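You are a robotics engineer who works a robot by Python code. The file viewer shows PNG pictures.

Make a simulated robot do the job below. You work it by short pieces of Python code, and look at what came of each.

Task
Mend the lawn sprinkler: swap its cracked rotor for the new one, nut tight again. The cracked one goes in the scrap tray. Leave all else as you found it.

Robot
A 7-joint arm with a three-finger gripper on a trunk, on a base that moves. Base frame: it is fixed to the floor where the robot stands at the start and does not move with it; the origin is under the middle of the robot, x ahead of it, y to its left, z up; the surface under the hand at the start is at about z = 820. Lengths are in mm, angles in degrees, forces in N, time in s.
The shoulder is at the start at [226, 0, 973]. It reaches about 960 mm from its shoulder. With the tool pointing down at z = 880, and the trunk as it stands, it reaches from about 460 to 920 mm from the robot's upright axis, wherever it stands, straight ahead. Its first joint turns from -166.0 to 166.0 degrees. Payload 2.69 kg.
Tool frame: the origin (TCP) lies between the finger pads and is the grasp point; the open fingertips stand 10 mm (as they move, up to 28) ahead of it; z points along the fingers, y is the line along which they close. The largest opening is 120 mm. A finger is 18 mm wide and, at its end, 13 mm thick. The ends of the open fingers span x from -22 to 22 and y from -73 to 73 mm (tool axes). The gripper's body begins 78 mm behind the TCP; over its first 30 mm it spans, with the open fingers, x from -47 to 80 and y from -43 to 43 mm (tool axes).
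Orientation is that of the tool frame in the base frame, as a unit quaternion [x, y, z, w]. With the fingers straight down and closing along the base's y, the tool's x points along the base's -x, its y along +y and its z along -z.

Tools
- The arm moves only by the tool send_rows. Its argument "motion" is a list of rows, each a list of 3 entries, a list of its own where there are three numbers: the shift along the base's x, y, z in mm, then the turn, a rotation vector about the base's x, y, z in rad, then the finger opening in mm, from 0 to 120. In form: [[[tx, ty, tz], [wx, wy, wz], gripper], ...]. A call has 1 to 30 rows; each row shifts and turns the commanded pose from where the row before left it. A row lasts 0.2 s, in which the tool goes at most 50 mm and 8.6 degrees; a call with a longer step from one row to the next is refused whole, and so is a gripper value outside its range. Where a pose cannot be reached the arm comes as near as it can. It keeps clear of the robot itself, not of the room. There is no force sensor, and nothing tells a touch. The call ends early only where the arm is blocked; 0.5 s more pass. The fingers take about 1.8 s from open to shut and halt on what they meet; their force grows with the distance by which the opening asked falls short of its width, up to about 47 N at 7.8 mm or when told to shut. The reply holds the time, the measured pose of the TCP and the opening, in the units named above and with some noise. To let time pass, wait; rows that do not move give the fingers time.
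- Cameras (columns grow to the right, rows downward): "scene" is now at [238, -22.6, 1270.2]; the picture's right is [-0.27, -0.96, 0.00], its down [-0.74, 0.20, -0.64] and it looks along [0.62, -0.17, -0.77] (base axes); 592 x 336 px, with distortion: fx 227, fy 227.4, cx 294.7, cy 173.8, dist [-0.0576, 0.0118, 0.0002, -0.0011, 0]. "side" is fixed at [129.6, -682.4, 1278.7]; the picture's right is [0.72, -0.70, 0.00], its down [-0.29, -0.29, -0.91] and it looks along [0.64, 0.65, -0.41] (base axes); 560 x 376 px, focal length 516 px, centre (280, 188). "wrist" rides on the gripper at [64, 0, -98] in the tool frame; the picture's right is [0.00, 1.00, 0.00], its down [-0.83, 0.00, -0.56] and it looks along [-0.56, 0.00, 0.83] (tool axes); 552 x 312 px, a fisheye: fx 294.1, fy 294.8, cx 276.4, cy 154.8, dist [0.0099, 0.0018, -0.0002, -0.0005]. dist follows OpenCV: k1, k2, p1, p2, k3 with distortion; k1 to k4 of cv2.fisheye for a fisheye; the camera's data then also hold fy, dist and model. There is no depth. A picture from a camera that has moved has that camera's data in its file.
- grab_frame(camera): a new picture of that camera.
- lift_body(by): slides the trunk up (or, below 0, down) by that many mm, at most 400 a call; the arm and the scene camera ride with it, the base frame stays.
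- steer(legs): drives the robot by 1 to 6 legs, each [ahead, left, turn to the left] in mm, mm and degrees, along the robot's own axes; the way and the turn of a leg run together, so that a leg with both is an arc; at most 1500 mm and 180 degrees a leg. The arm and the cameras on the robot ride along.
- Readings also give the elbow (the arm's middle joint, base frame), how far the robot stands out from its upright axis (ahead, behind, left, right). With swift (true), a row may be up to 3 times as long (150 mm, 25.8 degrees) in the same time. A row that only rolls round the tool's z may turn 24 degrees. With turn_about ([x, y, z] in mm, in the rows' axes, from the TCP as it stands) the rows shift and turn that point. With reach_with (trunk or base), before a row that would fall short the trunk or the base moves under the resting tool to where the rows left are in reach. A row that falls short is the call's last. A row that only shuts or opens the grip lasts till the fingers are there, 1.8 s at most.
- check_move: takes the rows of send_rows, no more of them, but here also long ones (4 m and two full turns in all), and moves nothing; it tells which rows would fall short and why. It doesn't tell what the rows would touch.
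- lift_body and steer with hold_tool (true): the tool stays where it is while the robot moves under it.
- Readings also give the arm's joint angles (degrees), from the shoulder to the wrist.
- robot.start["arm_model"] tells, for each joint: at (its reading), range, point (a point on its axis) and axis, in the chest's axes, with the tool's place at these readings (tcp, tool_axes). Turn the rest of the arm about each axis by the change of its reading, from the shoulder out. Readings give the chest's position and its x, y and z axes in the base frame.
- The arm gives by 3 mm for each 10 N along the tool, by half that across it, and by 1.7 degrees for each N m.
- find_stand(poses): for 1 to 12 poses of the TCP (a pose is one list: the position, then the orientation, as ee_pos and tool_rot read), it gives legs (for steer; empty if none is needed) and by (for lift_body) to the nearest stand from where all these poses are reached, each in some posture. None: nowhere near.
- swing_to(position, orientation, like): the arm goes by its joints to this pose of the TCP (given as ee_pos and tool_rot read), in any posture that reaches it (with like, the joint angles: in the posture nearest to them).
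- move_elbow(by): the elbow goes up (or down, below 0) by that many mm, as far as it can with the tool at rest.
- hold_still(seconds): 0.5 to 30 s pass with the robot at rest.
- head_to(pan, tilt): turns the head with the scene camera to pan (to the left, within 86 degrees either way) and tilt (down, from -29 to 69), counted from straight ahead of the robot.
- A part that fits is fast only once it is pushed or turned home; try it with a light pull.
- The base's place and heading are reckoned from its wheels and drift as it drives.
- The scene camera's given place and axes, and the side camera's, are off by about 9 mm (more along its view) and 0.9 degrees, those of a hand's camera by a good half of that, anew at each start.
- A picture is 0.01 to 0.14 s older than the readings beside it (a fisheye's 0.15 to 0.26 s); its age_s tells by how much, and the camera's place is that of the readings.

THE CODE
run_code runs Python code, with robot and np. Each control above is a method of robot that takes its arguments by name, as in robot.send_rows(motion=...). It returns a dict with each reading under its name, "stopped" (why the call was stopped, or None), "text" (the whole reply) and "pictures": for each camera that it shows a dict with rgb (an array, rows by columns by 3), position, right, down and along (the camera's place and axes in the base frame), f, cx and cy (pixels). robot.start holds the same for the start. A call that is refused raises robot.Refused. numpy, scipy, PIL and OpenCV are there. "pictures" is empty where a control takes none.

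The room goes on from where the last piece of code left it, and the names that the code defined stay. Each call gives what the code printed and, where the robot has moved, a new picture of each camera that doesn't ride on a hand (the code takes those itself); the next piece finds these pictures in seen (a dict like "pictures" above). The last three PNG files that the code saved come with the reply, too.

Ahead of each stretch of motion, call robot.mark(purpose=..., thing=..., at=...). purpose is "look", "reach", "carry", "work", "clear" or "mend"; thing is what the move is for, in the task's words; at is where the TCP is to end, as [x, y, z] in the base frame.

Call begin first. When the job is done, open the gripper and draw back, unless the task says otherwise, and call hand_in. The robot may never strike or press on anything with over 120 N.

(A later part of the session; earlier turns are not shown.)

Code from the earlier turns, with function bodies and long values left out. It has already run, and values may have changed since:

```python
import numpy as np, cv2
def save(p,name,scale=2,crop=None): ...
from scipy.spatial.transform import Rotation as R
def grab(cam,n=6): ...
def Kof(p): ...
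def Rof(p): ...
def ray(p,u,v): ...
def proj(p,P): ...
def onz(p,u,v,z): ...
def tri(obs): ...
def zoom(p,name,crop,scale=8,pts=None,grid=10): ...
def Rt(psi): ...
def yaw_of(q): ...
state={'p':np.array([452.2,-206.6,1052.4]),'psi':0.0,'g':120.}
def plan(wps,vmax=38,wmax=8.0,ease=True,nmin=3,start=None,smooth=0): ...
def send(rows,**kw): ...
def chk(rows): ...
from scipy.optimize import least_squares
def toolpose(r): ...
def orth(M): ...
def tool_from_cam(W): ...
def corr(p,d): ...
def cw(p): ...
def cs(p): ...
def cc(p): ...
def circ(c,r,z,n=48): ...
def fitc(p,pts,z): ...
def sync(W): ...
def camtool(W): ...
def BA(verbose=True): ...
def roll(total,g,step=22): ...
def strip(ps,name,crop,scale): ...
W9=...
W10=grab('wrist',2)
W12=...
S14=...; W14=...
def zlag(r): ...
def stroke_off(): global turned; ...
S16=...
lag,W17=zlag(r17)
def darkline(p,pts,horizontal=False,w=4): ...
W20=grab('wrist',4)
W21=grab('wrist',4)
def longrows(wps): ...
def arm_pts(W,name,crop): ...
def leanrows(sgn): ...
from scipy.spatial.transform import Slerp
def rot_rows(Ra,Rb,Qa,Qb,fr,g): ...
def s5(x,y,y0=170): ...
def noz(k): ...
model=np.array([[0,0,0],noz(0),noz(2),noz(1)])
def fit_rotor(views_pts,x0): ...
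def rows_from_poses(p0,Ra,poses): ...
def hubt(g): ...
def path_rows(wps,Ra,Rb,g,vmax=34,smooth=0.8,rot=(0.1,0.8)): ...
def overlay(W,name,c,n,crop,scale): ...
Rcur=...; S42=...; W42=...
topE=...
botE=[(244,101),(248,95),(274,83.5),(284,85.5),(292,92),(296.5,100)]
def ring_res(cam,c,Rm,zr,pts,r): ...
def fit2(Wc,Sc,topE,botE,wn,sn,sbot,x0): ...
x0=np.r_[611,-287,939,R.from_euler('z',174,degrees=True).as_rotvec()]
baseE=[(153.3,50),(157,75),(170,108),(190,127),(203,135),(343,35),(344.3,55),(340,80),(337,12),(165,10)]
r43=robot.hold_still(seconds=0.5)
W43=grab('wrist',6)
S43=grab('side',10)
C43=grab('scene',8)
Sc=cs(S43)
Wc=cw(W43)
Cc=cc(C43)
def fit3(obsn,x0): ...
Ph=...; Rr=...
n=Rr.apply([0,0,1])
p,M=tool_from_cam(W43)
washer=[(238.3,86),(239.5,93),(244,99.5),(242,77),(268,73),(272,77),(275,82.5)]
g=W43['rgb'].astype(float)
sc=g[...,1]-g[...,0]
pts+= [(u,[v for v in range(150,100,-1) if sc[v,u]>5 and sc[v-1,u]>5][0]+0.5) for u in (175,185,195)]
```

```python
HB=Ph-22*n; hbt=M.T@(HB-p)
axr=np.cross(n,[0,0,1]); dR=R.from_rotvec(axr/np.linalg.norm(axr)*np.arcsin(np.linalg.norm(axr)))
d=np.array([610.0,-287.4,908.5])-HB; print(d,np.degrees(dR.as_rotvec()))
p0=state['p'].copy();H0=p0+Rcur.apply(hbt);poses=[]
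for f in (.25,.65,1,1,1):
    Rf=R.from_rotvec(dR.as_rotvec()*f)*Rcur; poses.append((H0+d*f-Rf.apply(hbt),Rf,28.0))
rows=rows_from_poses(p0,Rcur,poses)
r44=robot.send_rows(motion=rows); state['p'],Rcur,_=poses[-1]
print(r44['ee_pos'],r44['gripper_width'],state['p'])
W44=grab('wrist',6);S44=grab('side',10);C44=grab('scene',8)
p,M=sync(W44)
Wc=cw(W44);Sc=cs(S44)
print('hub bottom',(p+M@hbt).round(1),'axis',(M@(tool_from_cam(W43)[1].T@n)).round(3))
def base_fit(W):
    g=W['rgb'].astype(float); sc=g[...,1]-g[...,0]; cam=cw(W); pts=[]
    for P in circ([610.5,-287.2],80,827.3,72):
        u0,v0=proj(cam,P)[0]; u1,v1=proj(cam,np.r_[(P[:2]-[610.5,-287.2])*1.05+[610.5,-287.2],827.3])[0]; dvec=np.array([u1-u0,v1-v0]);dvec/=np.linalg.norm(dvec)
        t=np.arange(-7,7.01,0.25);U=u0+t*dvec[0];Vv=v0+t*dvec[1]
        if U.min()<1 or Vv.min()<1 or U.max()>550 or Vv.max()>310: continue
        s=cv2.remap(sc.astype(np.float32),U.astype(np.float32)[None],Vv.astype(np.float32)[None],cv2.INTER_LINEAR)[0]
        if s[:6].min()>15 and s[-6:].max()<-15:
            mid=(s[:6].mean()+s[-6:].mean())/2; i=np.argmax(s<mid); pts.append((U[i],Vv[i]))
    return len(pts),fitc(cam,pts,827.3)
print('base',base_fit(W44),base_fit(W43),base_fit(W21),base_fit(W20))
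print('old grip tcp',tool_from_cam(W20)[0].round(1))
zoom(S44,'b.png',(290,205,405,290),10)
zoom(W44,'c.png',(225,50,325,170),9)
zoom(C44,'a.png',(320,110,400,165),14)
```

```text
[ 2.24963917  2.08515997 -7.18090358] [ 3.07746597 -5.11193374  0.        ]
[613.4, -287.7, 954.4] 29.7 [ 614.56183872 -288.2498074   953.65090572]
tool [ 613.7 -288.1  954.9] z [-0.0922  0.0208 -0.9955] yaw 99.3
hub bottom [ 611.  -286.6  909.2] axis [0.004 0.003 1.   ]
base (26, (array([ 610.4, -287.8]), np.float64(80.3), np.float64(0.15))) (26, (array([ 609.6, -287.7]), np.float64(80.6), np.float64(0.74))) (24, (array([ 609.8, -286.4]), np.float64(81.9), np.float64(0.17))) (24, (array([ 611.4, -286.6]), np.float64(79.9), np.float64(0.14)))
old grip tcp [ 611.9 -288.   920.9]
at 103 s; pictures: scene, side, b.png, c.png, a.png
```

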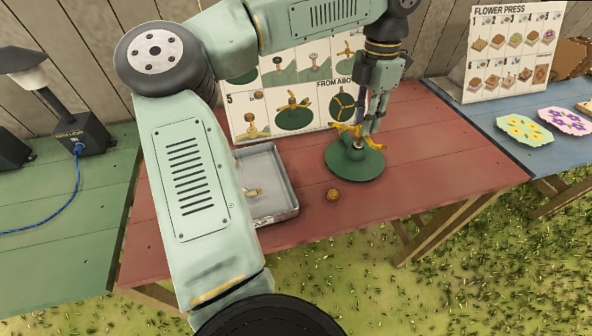

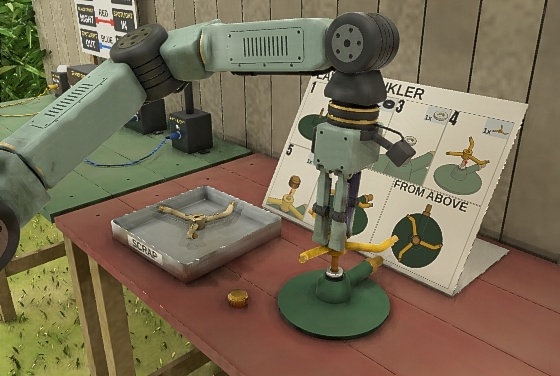

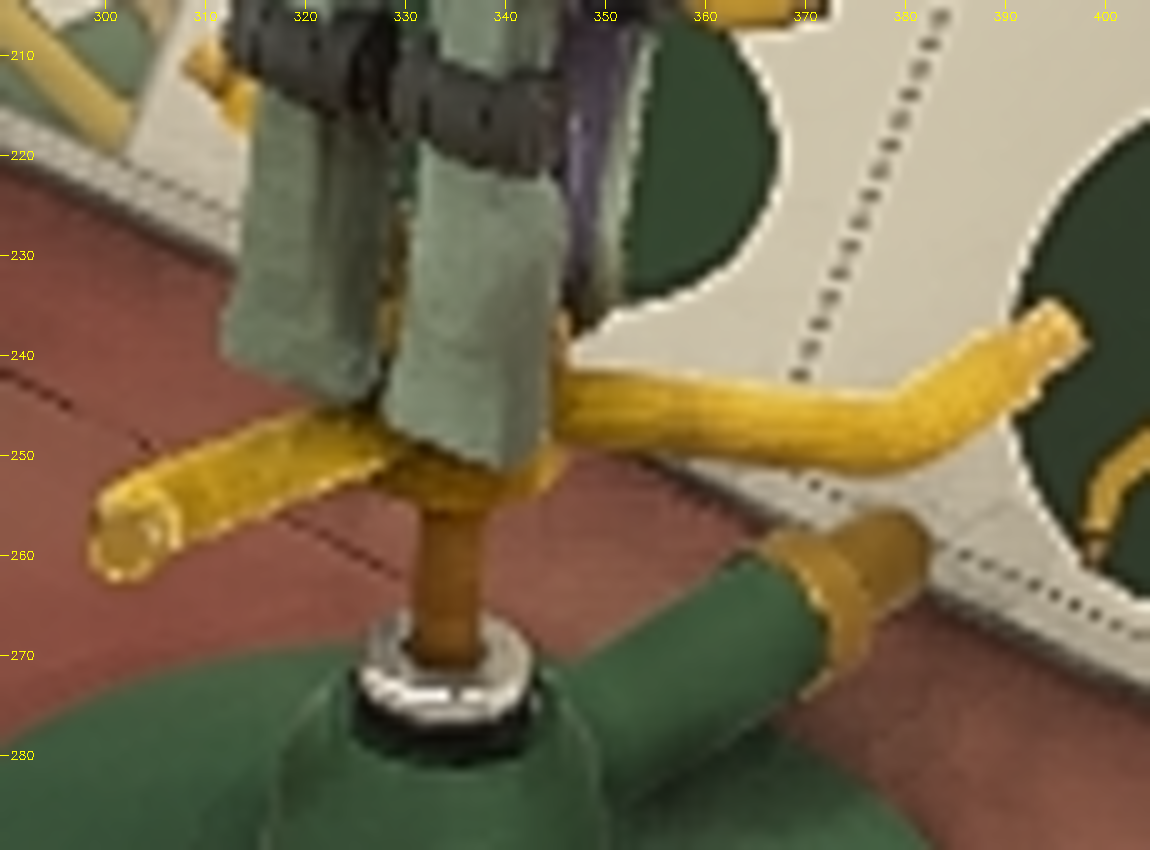

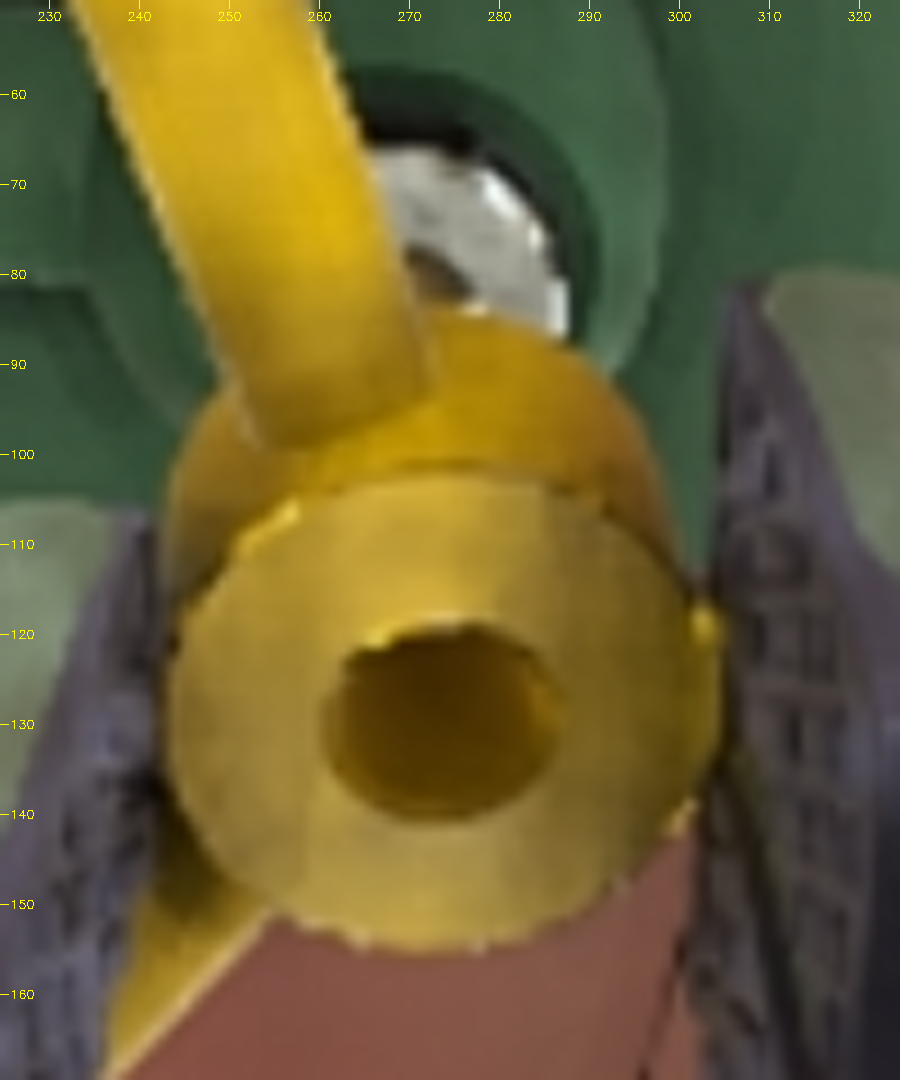

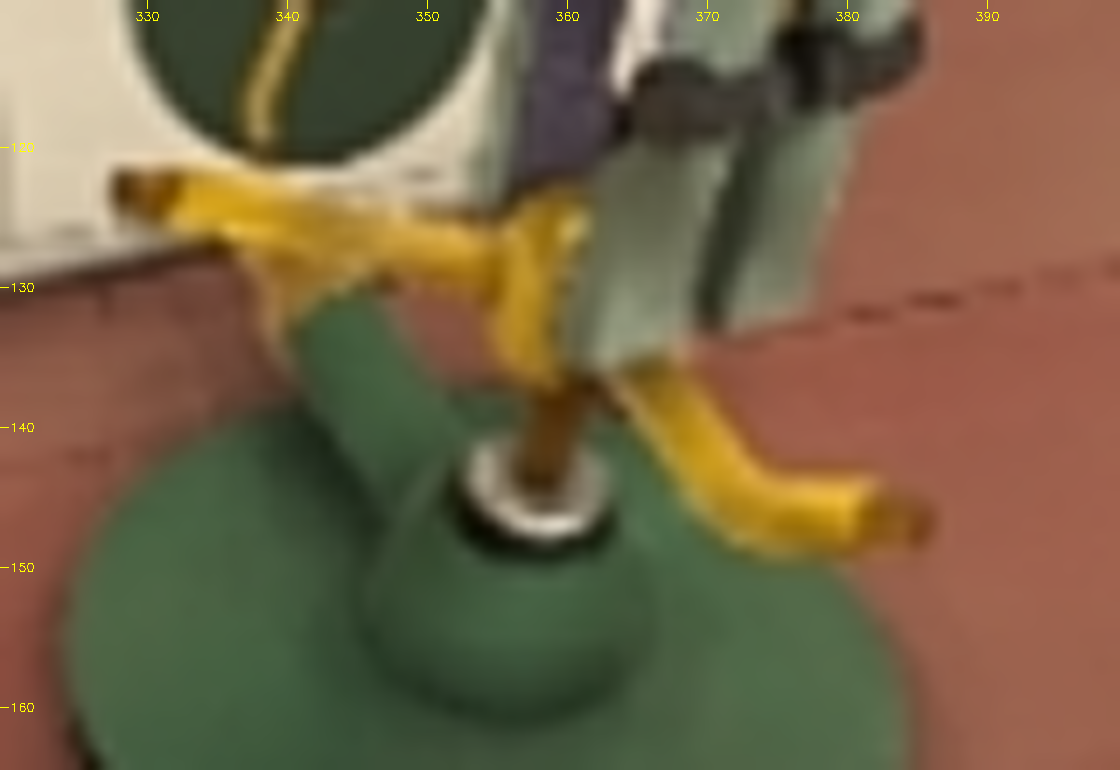

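```python
rows=[[[-0.3,-0.7,-2],[0,0,0],28.0],[[0,0,-4],[0,0,0],28.0],[[0,0,-4],[0,0,0],28.0],[[0,0,-3],[0,0,0],28.0],[[0,0,0],[0,0,0],28.0]]
r45=send(rows)
W45=grab('wrist',4);S45=grab('side',6)
p,M=sync(W45)
print('hub bottom',(p+M@hbt).round(1))
strip([S44,S45],'b.png',(295,215,405,290),6)
strip([W44,W45],'c.png',(225,50,325,170),6)
```

```text
t 103.7 stop None pos [614.1, -288.5, 940.1] yaw 99.3 zaxis [-0.092  0.021 -0.996] g 29.7 q [-15.7, 114.1, 82.1, 93.9, 60.1, 97.6, -1.1] | cmd [ 614.3 -288.9  940.7] 99.3
tool [ 614.9 -288.5  941.3] z [-0.0944  0.0217 -0.9953] yaw 99.3
hub bottom [ 612.1 -286.9  895.6]
at 104 s; pictures: scene, side, b.png, c.png
```

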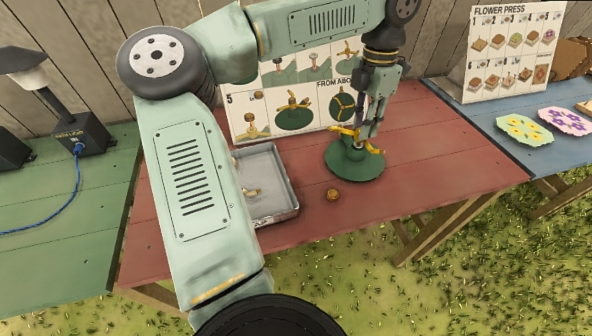

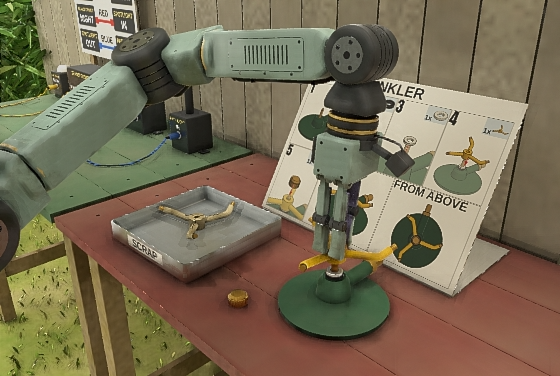

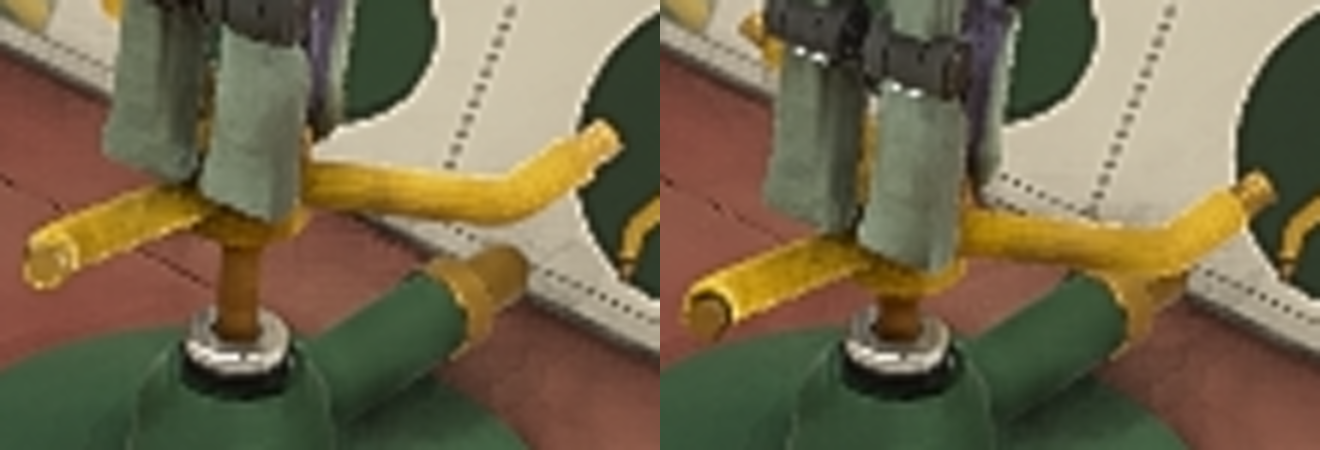

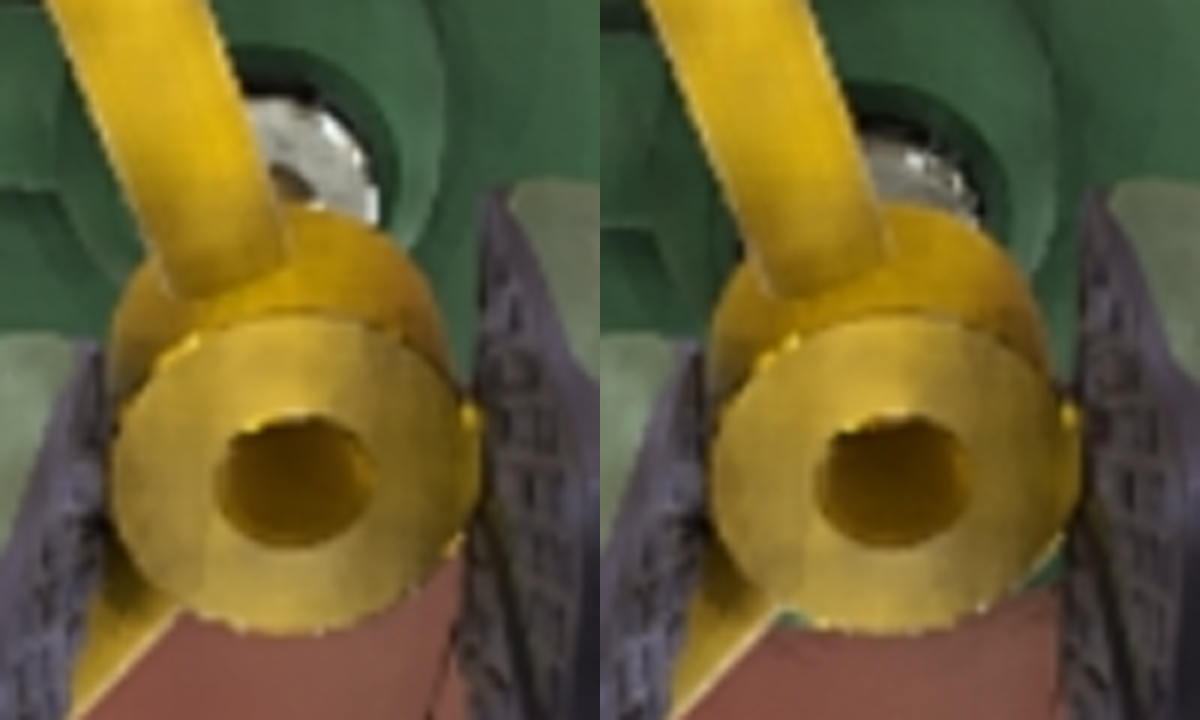

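```python
rows=[[[0,0,d],[0,0,0],28.0] for d in (-5,-7,-5,-3.3,0)]
r46=send(rows)
W46=grab('wrist',4);S46=grab('side',6)
p,M=sync(W46)
print('hub bottom',(p+M@hbt).round(1))
if r46['ee_pos'][2]-state['p'][2]<3:
    robot.mark(purpose='clear',thing='new rotor',at=[614,-289,955])
    r47=send([[[0,0,0],[0,0,0],38.0],[[0,0,0],[0,0,0],38.0]])
    W47=grab('wrist',4);S47=grab('side',6)
    sync(W47)
    strip([S46,S47],'b.png',(270,215,405,345),5)
    strip([W46,W47],'c.png',(220,50,340,170),6)
```

```text
t 104.8 stop None pos [614.3, -289.2, 922.7] yaw 99.2 zaxis [-0.092  0.021 -0.996] g 29.7 q [-15.8, 112.8, 83.3, 95.4, 61.4, 95.9, -1.6] | cmd [ 614.3 -288.9  920.4] 99.3
tool [ 614.2 -288.   923.4] z [-0.0946  0.0193 -0.9953] yaw 99.3
hub bottom [ 611.4 -286.6  877.7]
t 105.6 stop None pos [614.6, -286.6, 921.1] yaw 99.2 zaxis [-0.094  0.022 -0.995] g 38.0 q [-15.9, 112.7, 83.4, 95.4, 61.4, 95.9, -1.5] | cmd [ 614.3 -288.9  920.4] 99.3
tool [ 615.4 -287.5  920.9] z [-0.0941  0.0187 -0.9954] yaw 99.2
at 106 s; pictures: scene, side, b.png, c.png
```

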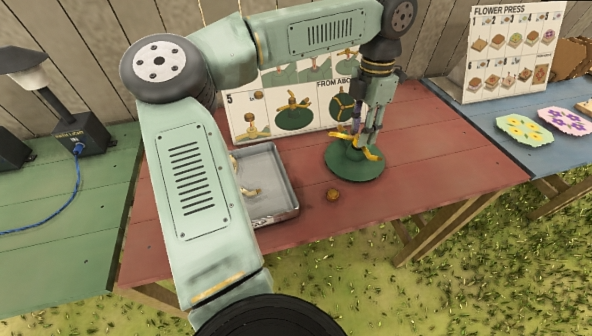

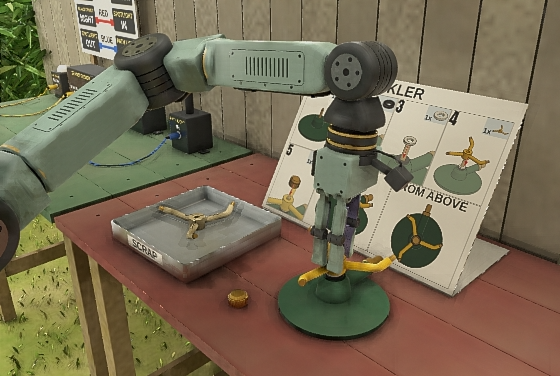

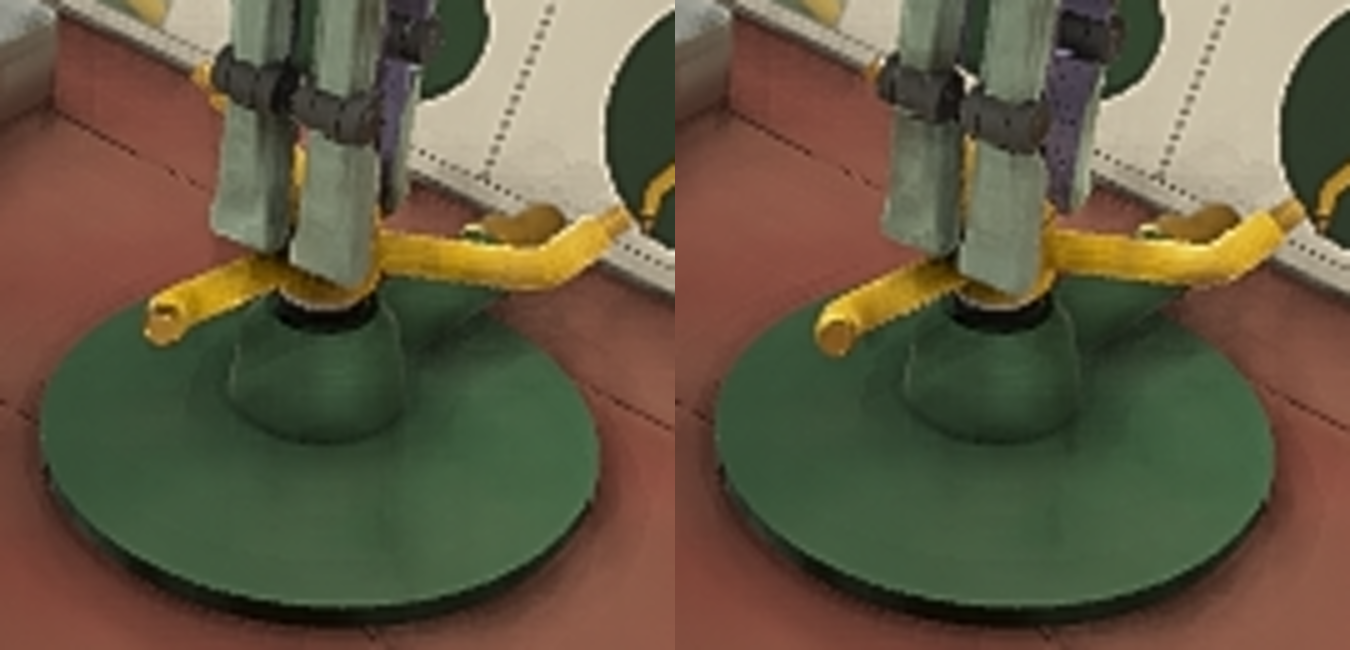

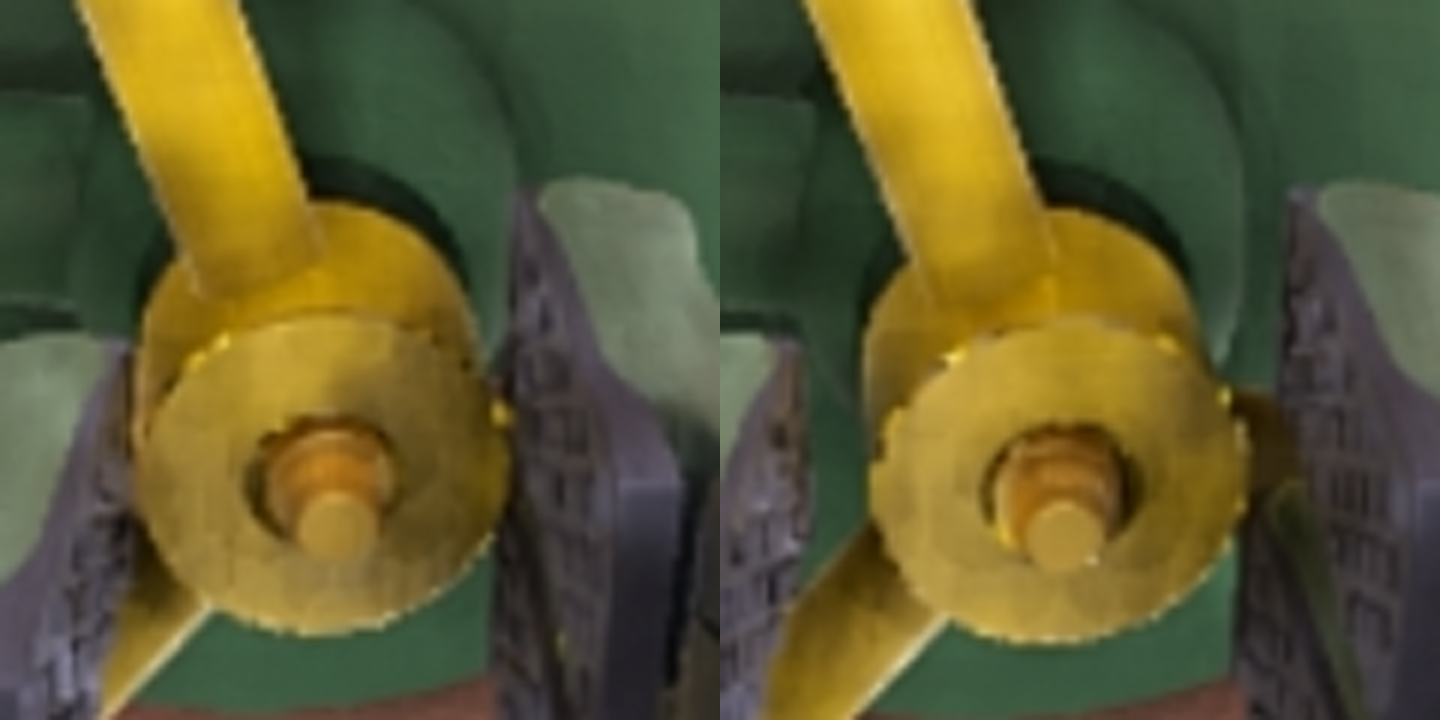

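```python
p0=state['p'].copy(); Rb=Rt(105); sl=Slerp([0,1],R.concatenate([Rcur,Rb])); poses=[]
for dz,f,dx in ((4,0,0),(13,.1,0),(24,.6,-2),(32,1,-5)):
    poses.append((p0+[dx,-dx,dz],sl(f),42))
rows=rows_from_poses(p0,Rcur,poses)
r48=robot.send_rows(motion=rows); state['p'],Rcur,state['g']=poses[-1]; state['psi']=105.
print(r48['ee_pos'],state)
S48=grab('side',8);W48=grab('wrist',3)
sync(W48)
zoom(S48,'b.png',(270,205,405,345),8)
strip([S16,S48],'a.png',(310,235,360,290),12)
print('nut',onz(cs(S48),237.8,293.3,834))
```

```text
[608.9, -284.5, 950.8] {'p': array([ 609.26183872, -283.9498074 ,  952.35090572]), 'psi': 105.0, 'g': 42}
tool [ 607.9 -284.   952.4] z [ 0.0027 -0.0062 -1.    ] yaw 104.9
nut [ 514.62666336 -188.54661537  834.        ]
at 107 s; pictures: scene, side, b.png, a.png
```

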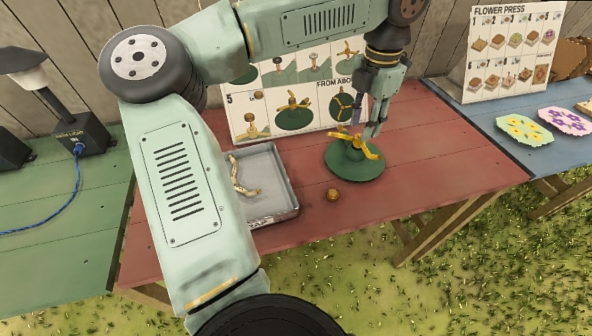

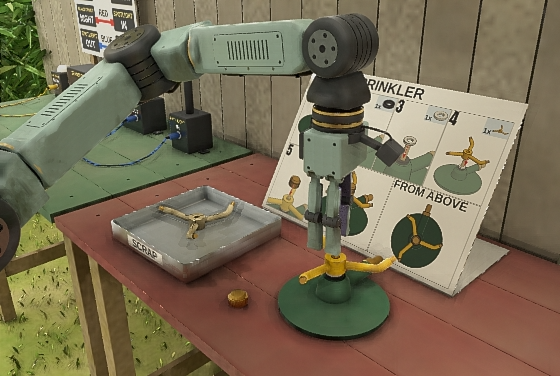

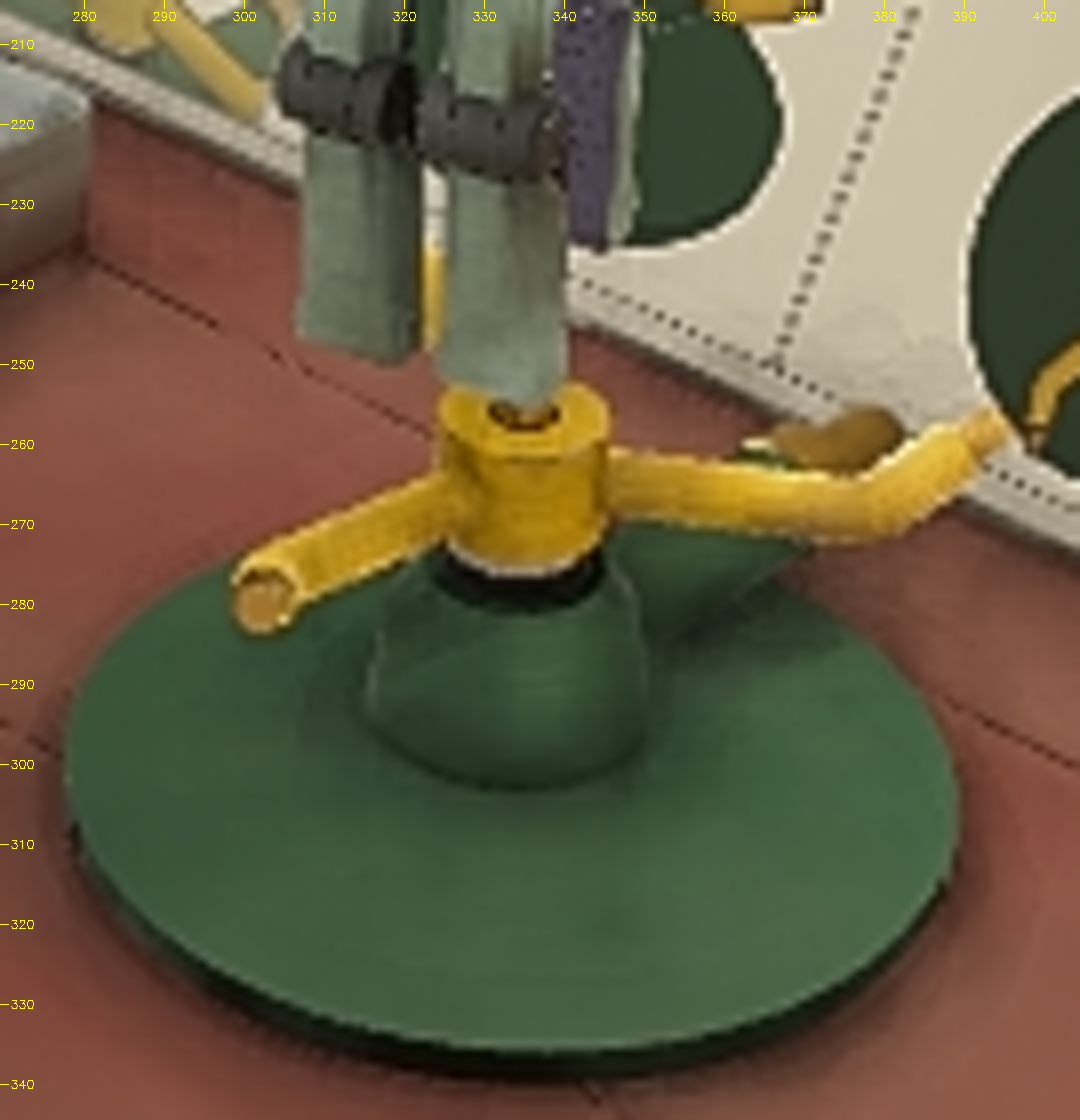

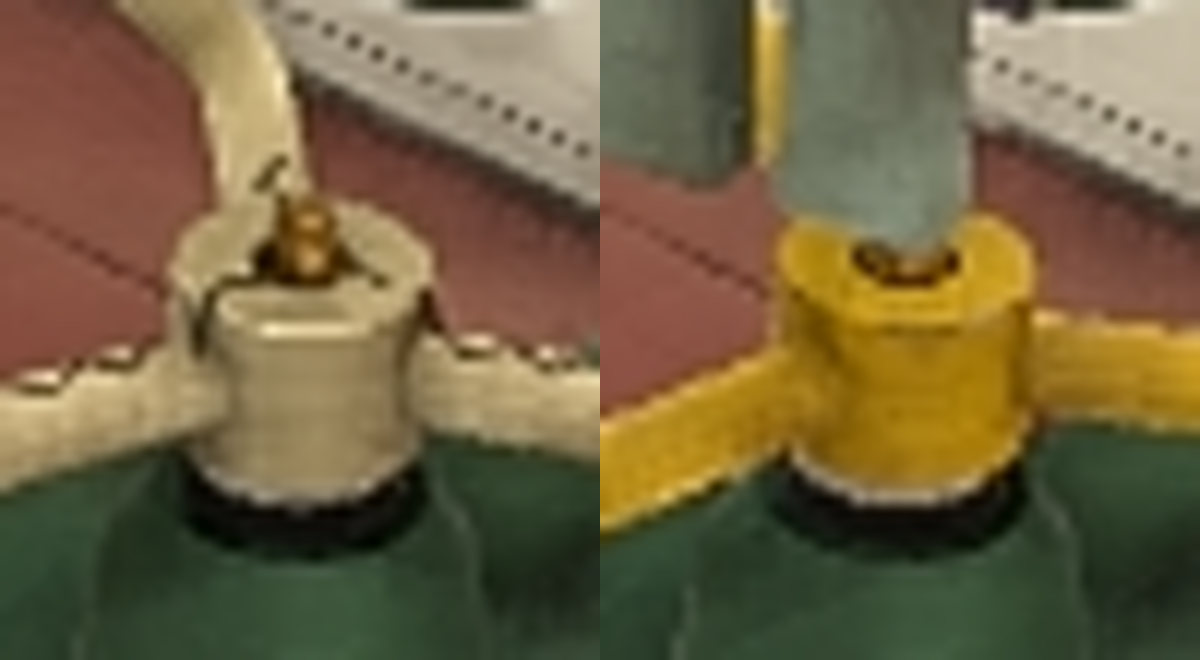

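```python
rows=plan([([514.6,-187.6,950],150,42),([514.6,-187.6,866],180,42)],vmax=30,wmax=7.0,smooth=0.7)+[[[0,0,0],[0,0,0],42]]
c=chk(rows)
print(np.round(state['p']+np.cumsum([x[0] for x in rows],0),0))
if 'every row' in c['text']:
    robot.mark(purpose='reach',thing='nut',at=[514.6,-187.6,848])
    r49=send(rows)
    W49=grab('wrist',4); sync(W49)
    zoom(W49,'a.png',(220,60,330,170),10)
    save(W49,'b.png',2)
```

```text
14 every row is in reach
[[ 604. -279.  952.]
 [ 593. -268.  952.]
 [ 579. -253.  952.]
 [ 565. -239.  951.]
 [ 551. -225.  951.]
 [ 537. -211.  951.]
 [ 523. -197.  950.]
 [ 515. -188.  942.]
 [ 515. -188.  925.]
 [ 515. -188.  906.]
 [ 515. -188.  887.]
 [ 515. -188.  873.]
 [ 515. -188.  866.]
 [ 515. -188.  866.]]
t 109.9 stop None pos [513.1, -187.0, 866.7] yaw 179.9 zaxis [ 0.     0.002 -1.   ] g 42.0 q [-36.5, 108.4, 75.1, 130.3, 66.6, 89.1, -95.9] | cmd [ 514.6 -187.6  866. ] 180.0
tool [ 512.3 -186.9  867.6] z [ 1.8e-03  8.0e-04 -1.0e+00] yaw 180.0
at 110 s; pictures: scene, side, a.png, b.png
```

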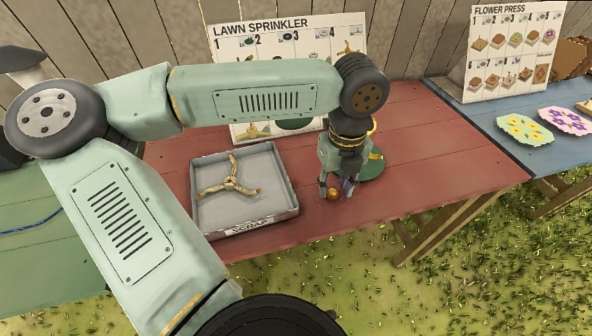

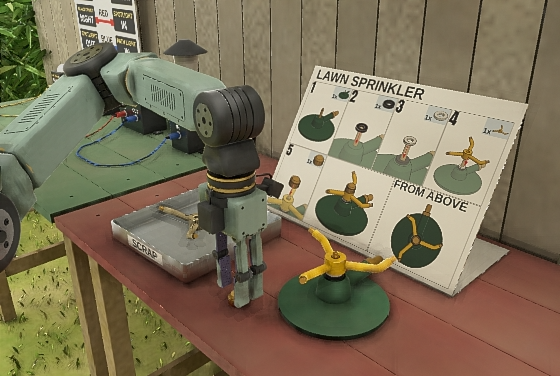

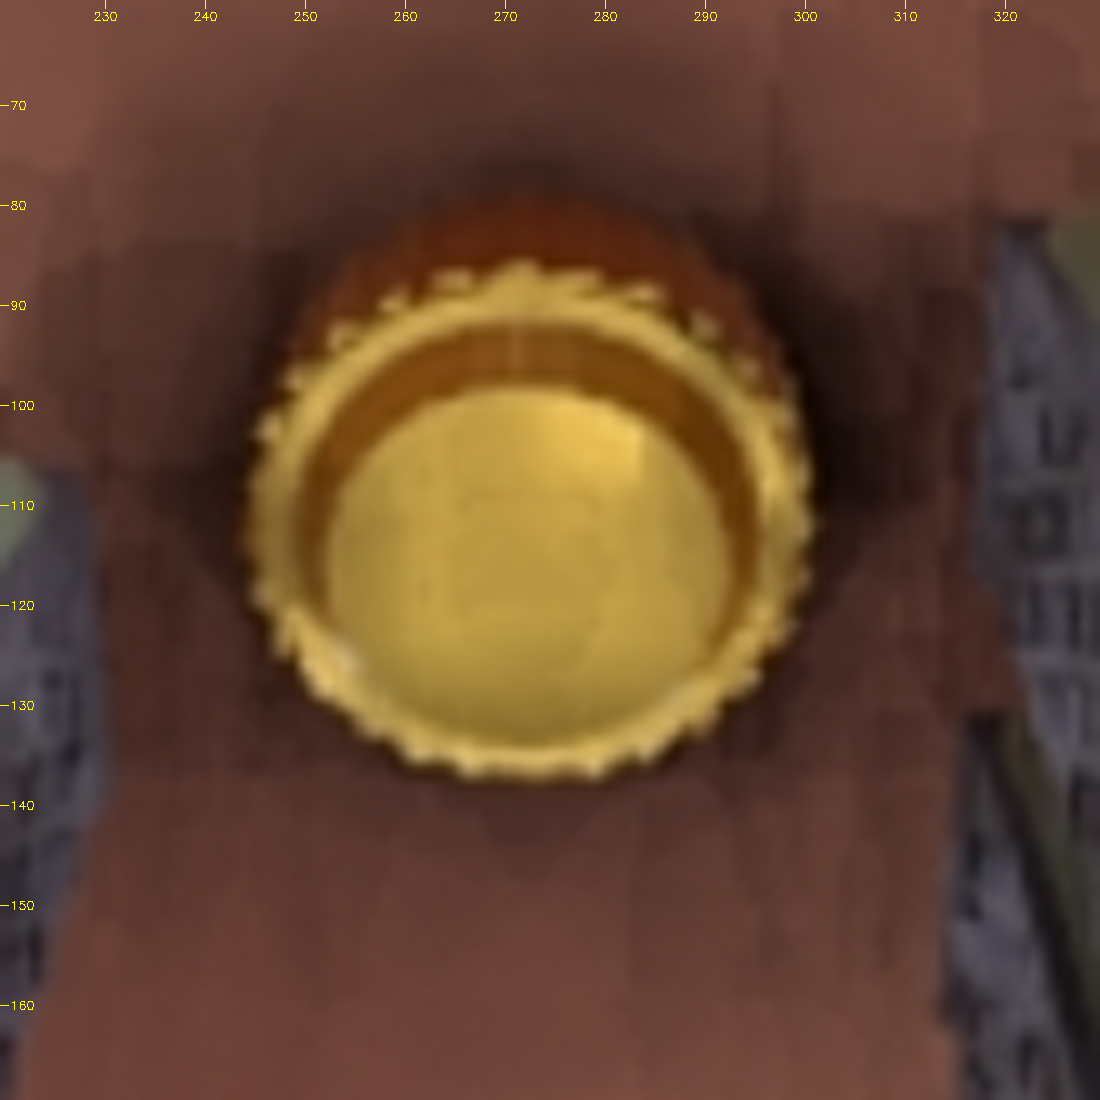

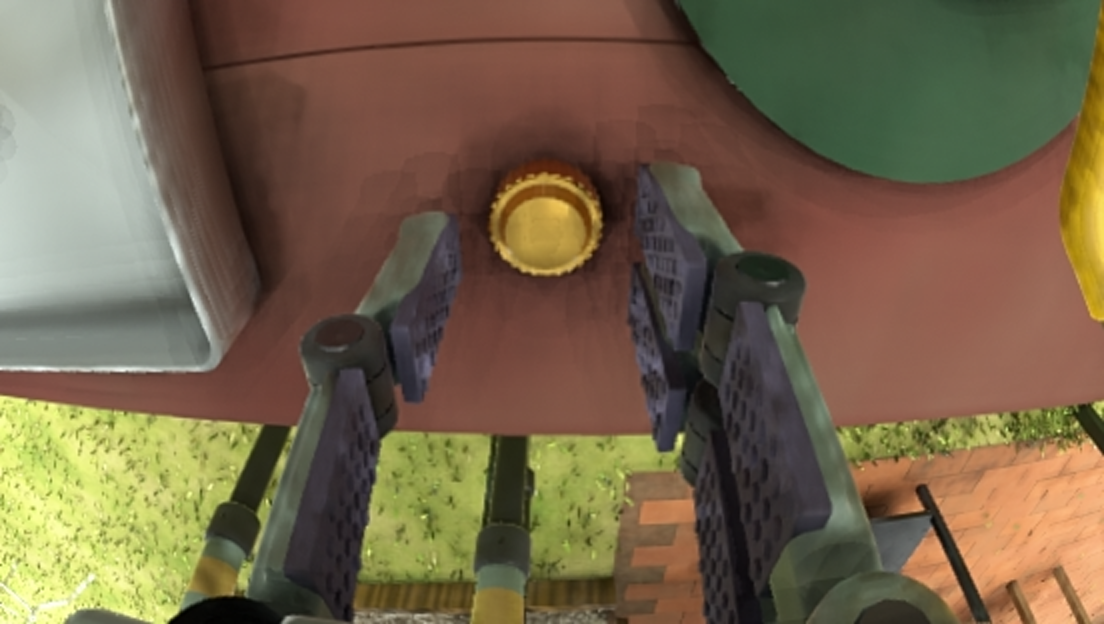

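```python
T=camtool(W49)
rim=[(244,112),(247,123),(256,132.5),(272,137.3),(290,131.5),(298,122),(301,111),(298,100),(285,88),(272,85.7),(258,88.7),(246,101.5)]
for z in (34,35,36,37,38): print(z,fitc(T,rim,z))
# as held before (W17)
zoom(W17,'a.png',(230,85,320,175),10)
rim17=[(243.2,135),(247,148),(258,158.5),(274,162),(291,157),(301,147),(305,133),(300,120),(288,109.5),(274,106.3),(258,110),(247,121)]
for z in (16,17,18,19): print(z,fitc(T,rim17,z))
```

```text
34 (array([ 3.2, -0.5]), np.float64(14.2), np.float64(0.09))
35 (array([ 2.7, -0.5]), np.float64(14.3), np.float64(0.09))
36 (array([ 2.2, -0.5]), np.float64(14.4), np.float64(0.09))
37 (array([ 1.7, -0.6]), np.float64(14.5), np.float64(0.09))
38 (array([ 1.3, -0.6]), np.float64(14.6), np.float64(0.1))
16 (array([0.2, 0.3]), np.float64(14.1), np.float64(0.24))
17 (array([-0.4,  0.3]), np.float64(14.2), np.float64(0.24))
18 (array([-0.9,  0.3]), np.float64(14.4), np.float64(0.24))
19 (array([-1.5,  0.3]), np.float64(14.5), np.float64(0.25))
at 110 s; pictures: a.png
```

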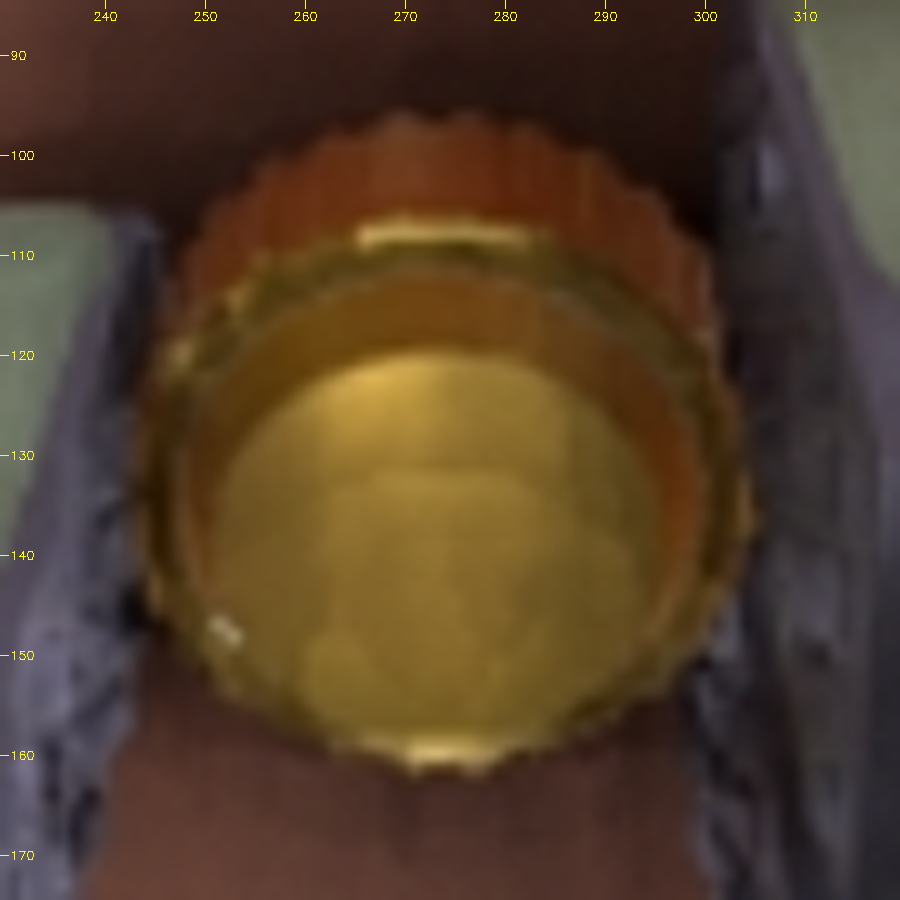

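```python
state['p']=np.array([512.9,-187.0,867.0])
rows=plan([([515.3,-186.5,848.0],180,35)],vmax=10,nmin=4)+[[[0,0,0],[0,0,0],0]]
r50=send(rows)
W50=grab('wrist',4); sync(W50)
strip([W17,W50],'a.png',(230,85,320,175),7)
```

```text
t 111.9 stop None pos [515.6, -188.1, 849.0] yaw 179.9 zaxis [ 0.     0.002 -1.   ] g 26.8 q [-36.3, 107.4, 77.8, 131.1, 69.0, 87.5, -96.1] | cmd [ 515.3 -186.5  848. ] 180.0
tool [ 515.7 -187.4  849.8] z [ 3.e-03  7.e-04 -1.e+00] yaw 179.9
at 112 s; pictures: scene, side, a.png
```

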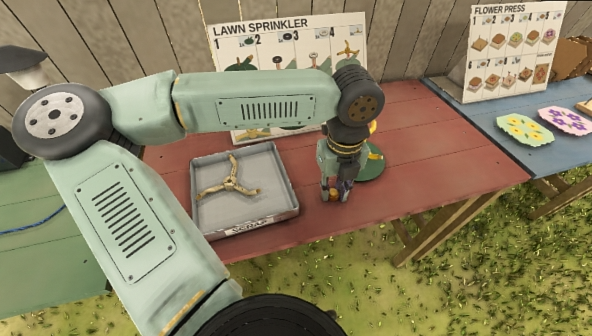

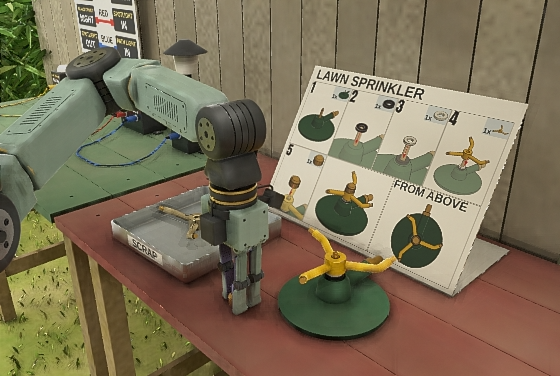

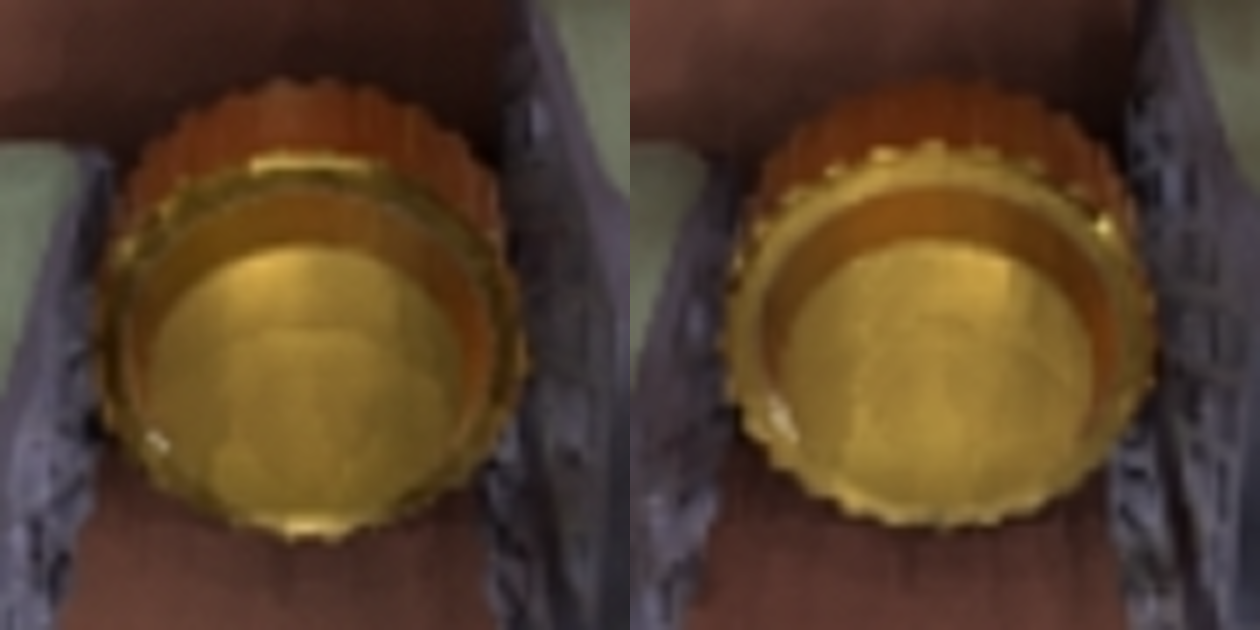

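```python
state['p']=np.array([515.6,-187.4,849.0])
rows=plan([([515.6,-187.4,958],205,0),([611.0,-287.1,960],250,0),([611.0,-287.1,943],258,0)],vmax=28,wmax=7.0,smooth=0.7)+[[[0,0,0],[0,0,0],0]]
c=chk(rows)
print(np.round(state['p']+np.cumsum([x[0] for x in rows],0),0))
if 'every row' in c['text']:
    robot.mark(purpose='carry',thing='nut',at=[611,-287.1,934])
    r51=send(rows)
    W51=grab('wrist',4);S51=grab('side',8); p,M=sync(W51)
    print('base',base_fit(W51),'nut axis',(p+M@[-0.5,0.3,29]).round(1))
    for nm,W in (('W9',W9),('W12',W12),('W14',W14),('W10',W10)):
        pp,MM=tool_from_cam(W); print(nm,base_fit(W),(pp+MM@[-0.5,0.3,29]).round(1))
    strip([W14,W51],'a.png',(220,50,330,180),6)
    strip([S14,S51],'b.png',(310,225,360,290),12)
```

```text
15 every row is in reach
[[ 516. -187.  858.]
 [ 516. -187.  879.]
 [ 516. -187.  905.]
 [ 516. -187.  931.]
 [ 518. -190.  953.]
 [ 529. -201.  958.]
 [ 543. -216.  959.]
 [ 557. -230.  959.]
 [ 571. -245.  959.]
 [ 584. -259.  959.]
 [ 598. -274.  960.]
 [ 609. -285.  957.]
 [ 611. -287.  948.]
 [ 611. -287.  943.]
 [ 611. -287.  943.]]
t 115.2 stop None pos [610.9, -286.6, 940.1] yaw -101.9 zaxis [-0.001  0.004 -1.   ] g 26.8 q [-17.9, 115.9, 81.4, 99.0, 63.0, 93.9, -162.1] | cmd [ 611.  -287.1  943. ] 258.0
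tool [ 610.1 -285.7  941. ] z [-5.0e-04  4.7e-03 -1.0e+00] yaw -102.0
base (24, (array([ 610.4, -286.7]), np.float64(80.4), np.float64(0.11))) nut axis [ 610.3 -286.2  912. ]
W9 (24, (array([ 610.9, -288.1]), np.float64(80.7), np.float64(0.13))) [ 610.4 -288.2  902.3]
W12 (25, (array([ 611.4, -286.5]), np.float64(80.1), np.float64(0.14))) [ 610.7 -287.1  902.4]
W14 (24, (array([ 609.9, -286.7]), np.float64(80.3), np.float64(0.14))) [ 609.5 -287.4  904.3]
W10 (24, (array([ 611.4, -286.4]), np.float64(80.3), np.float64(0.15))) [ 610.9 -286.9  901.3]
at 115 s; pictures: scene, side, a.png, b.png
```

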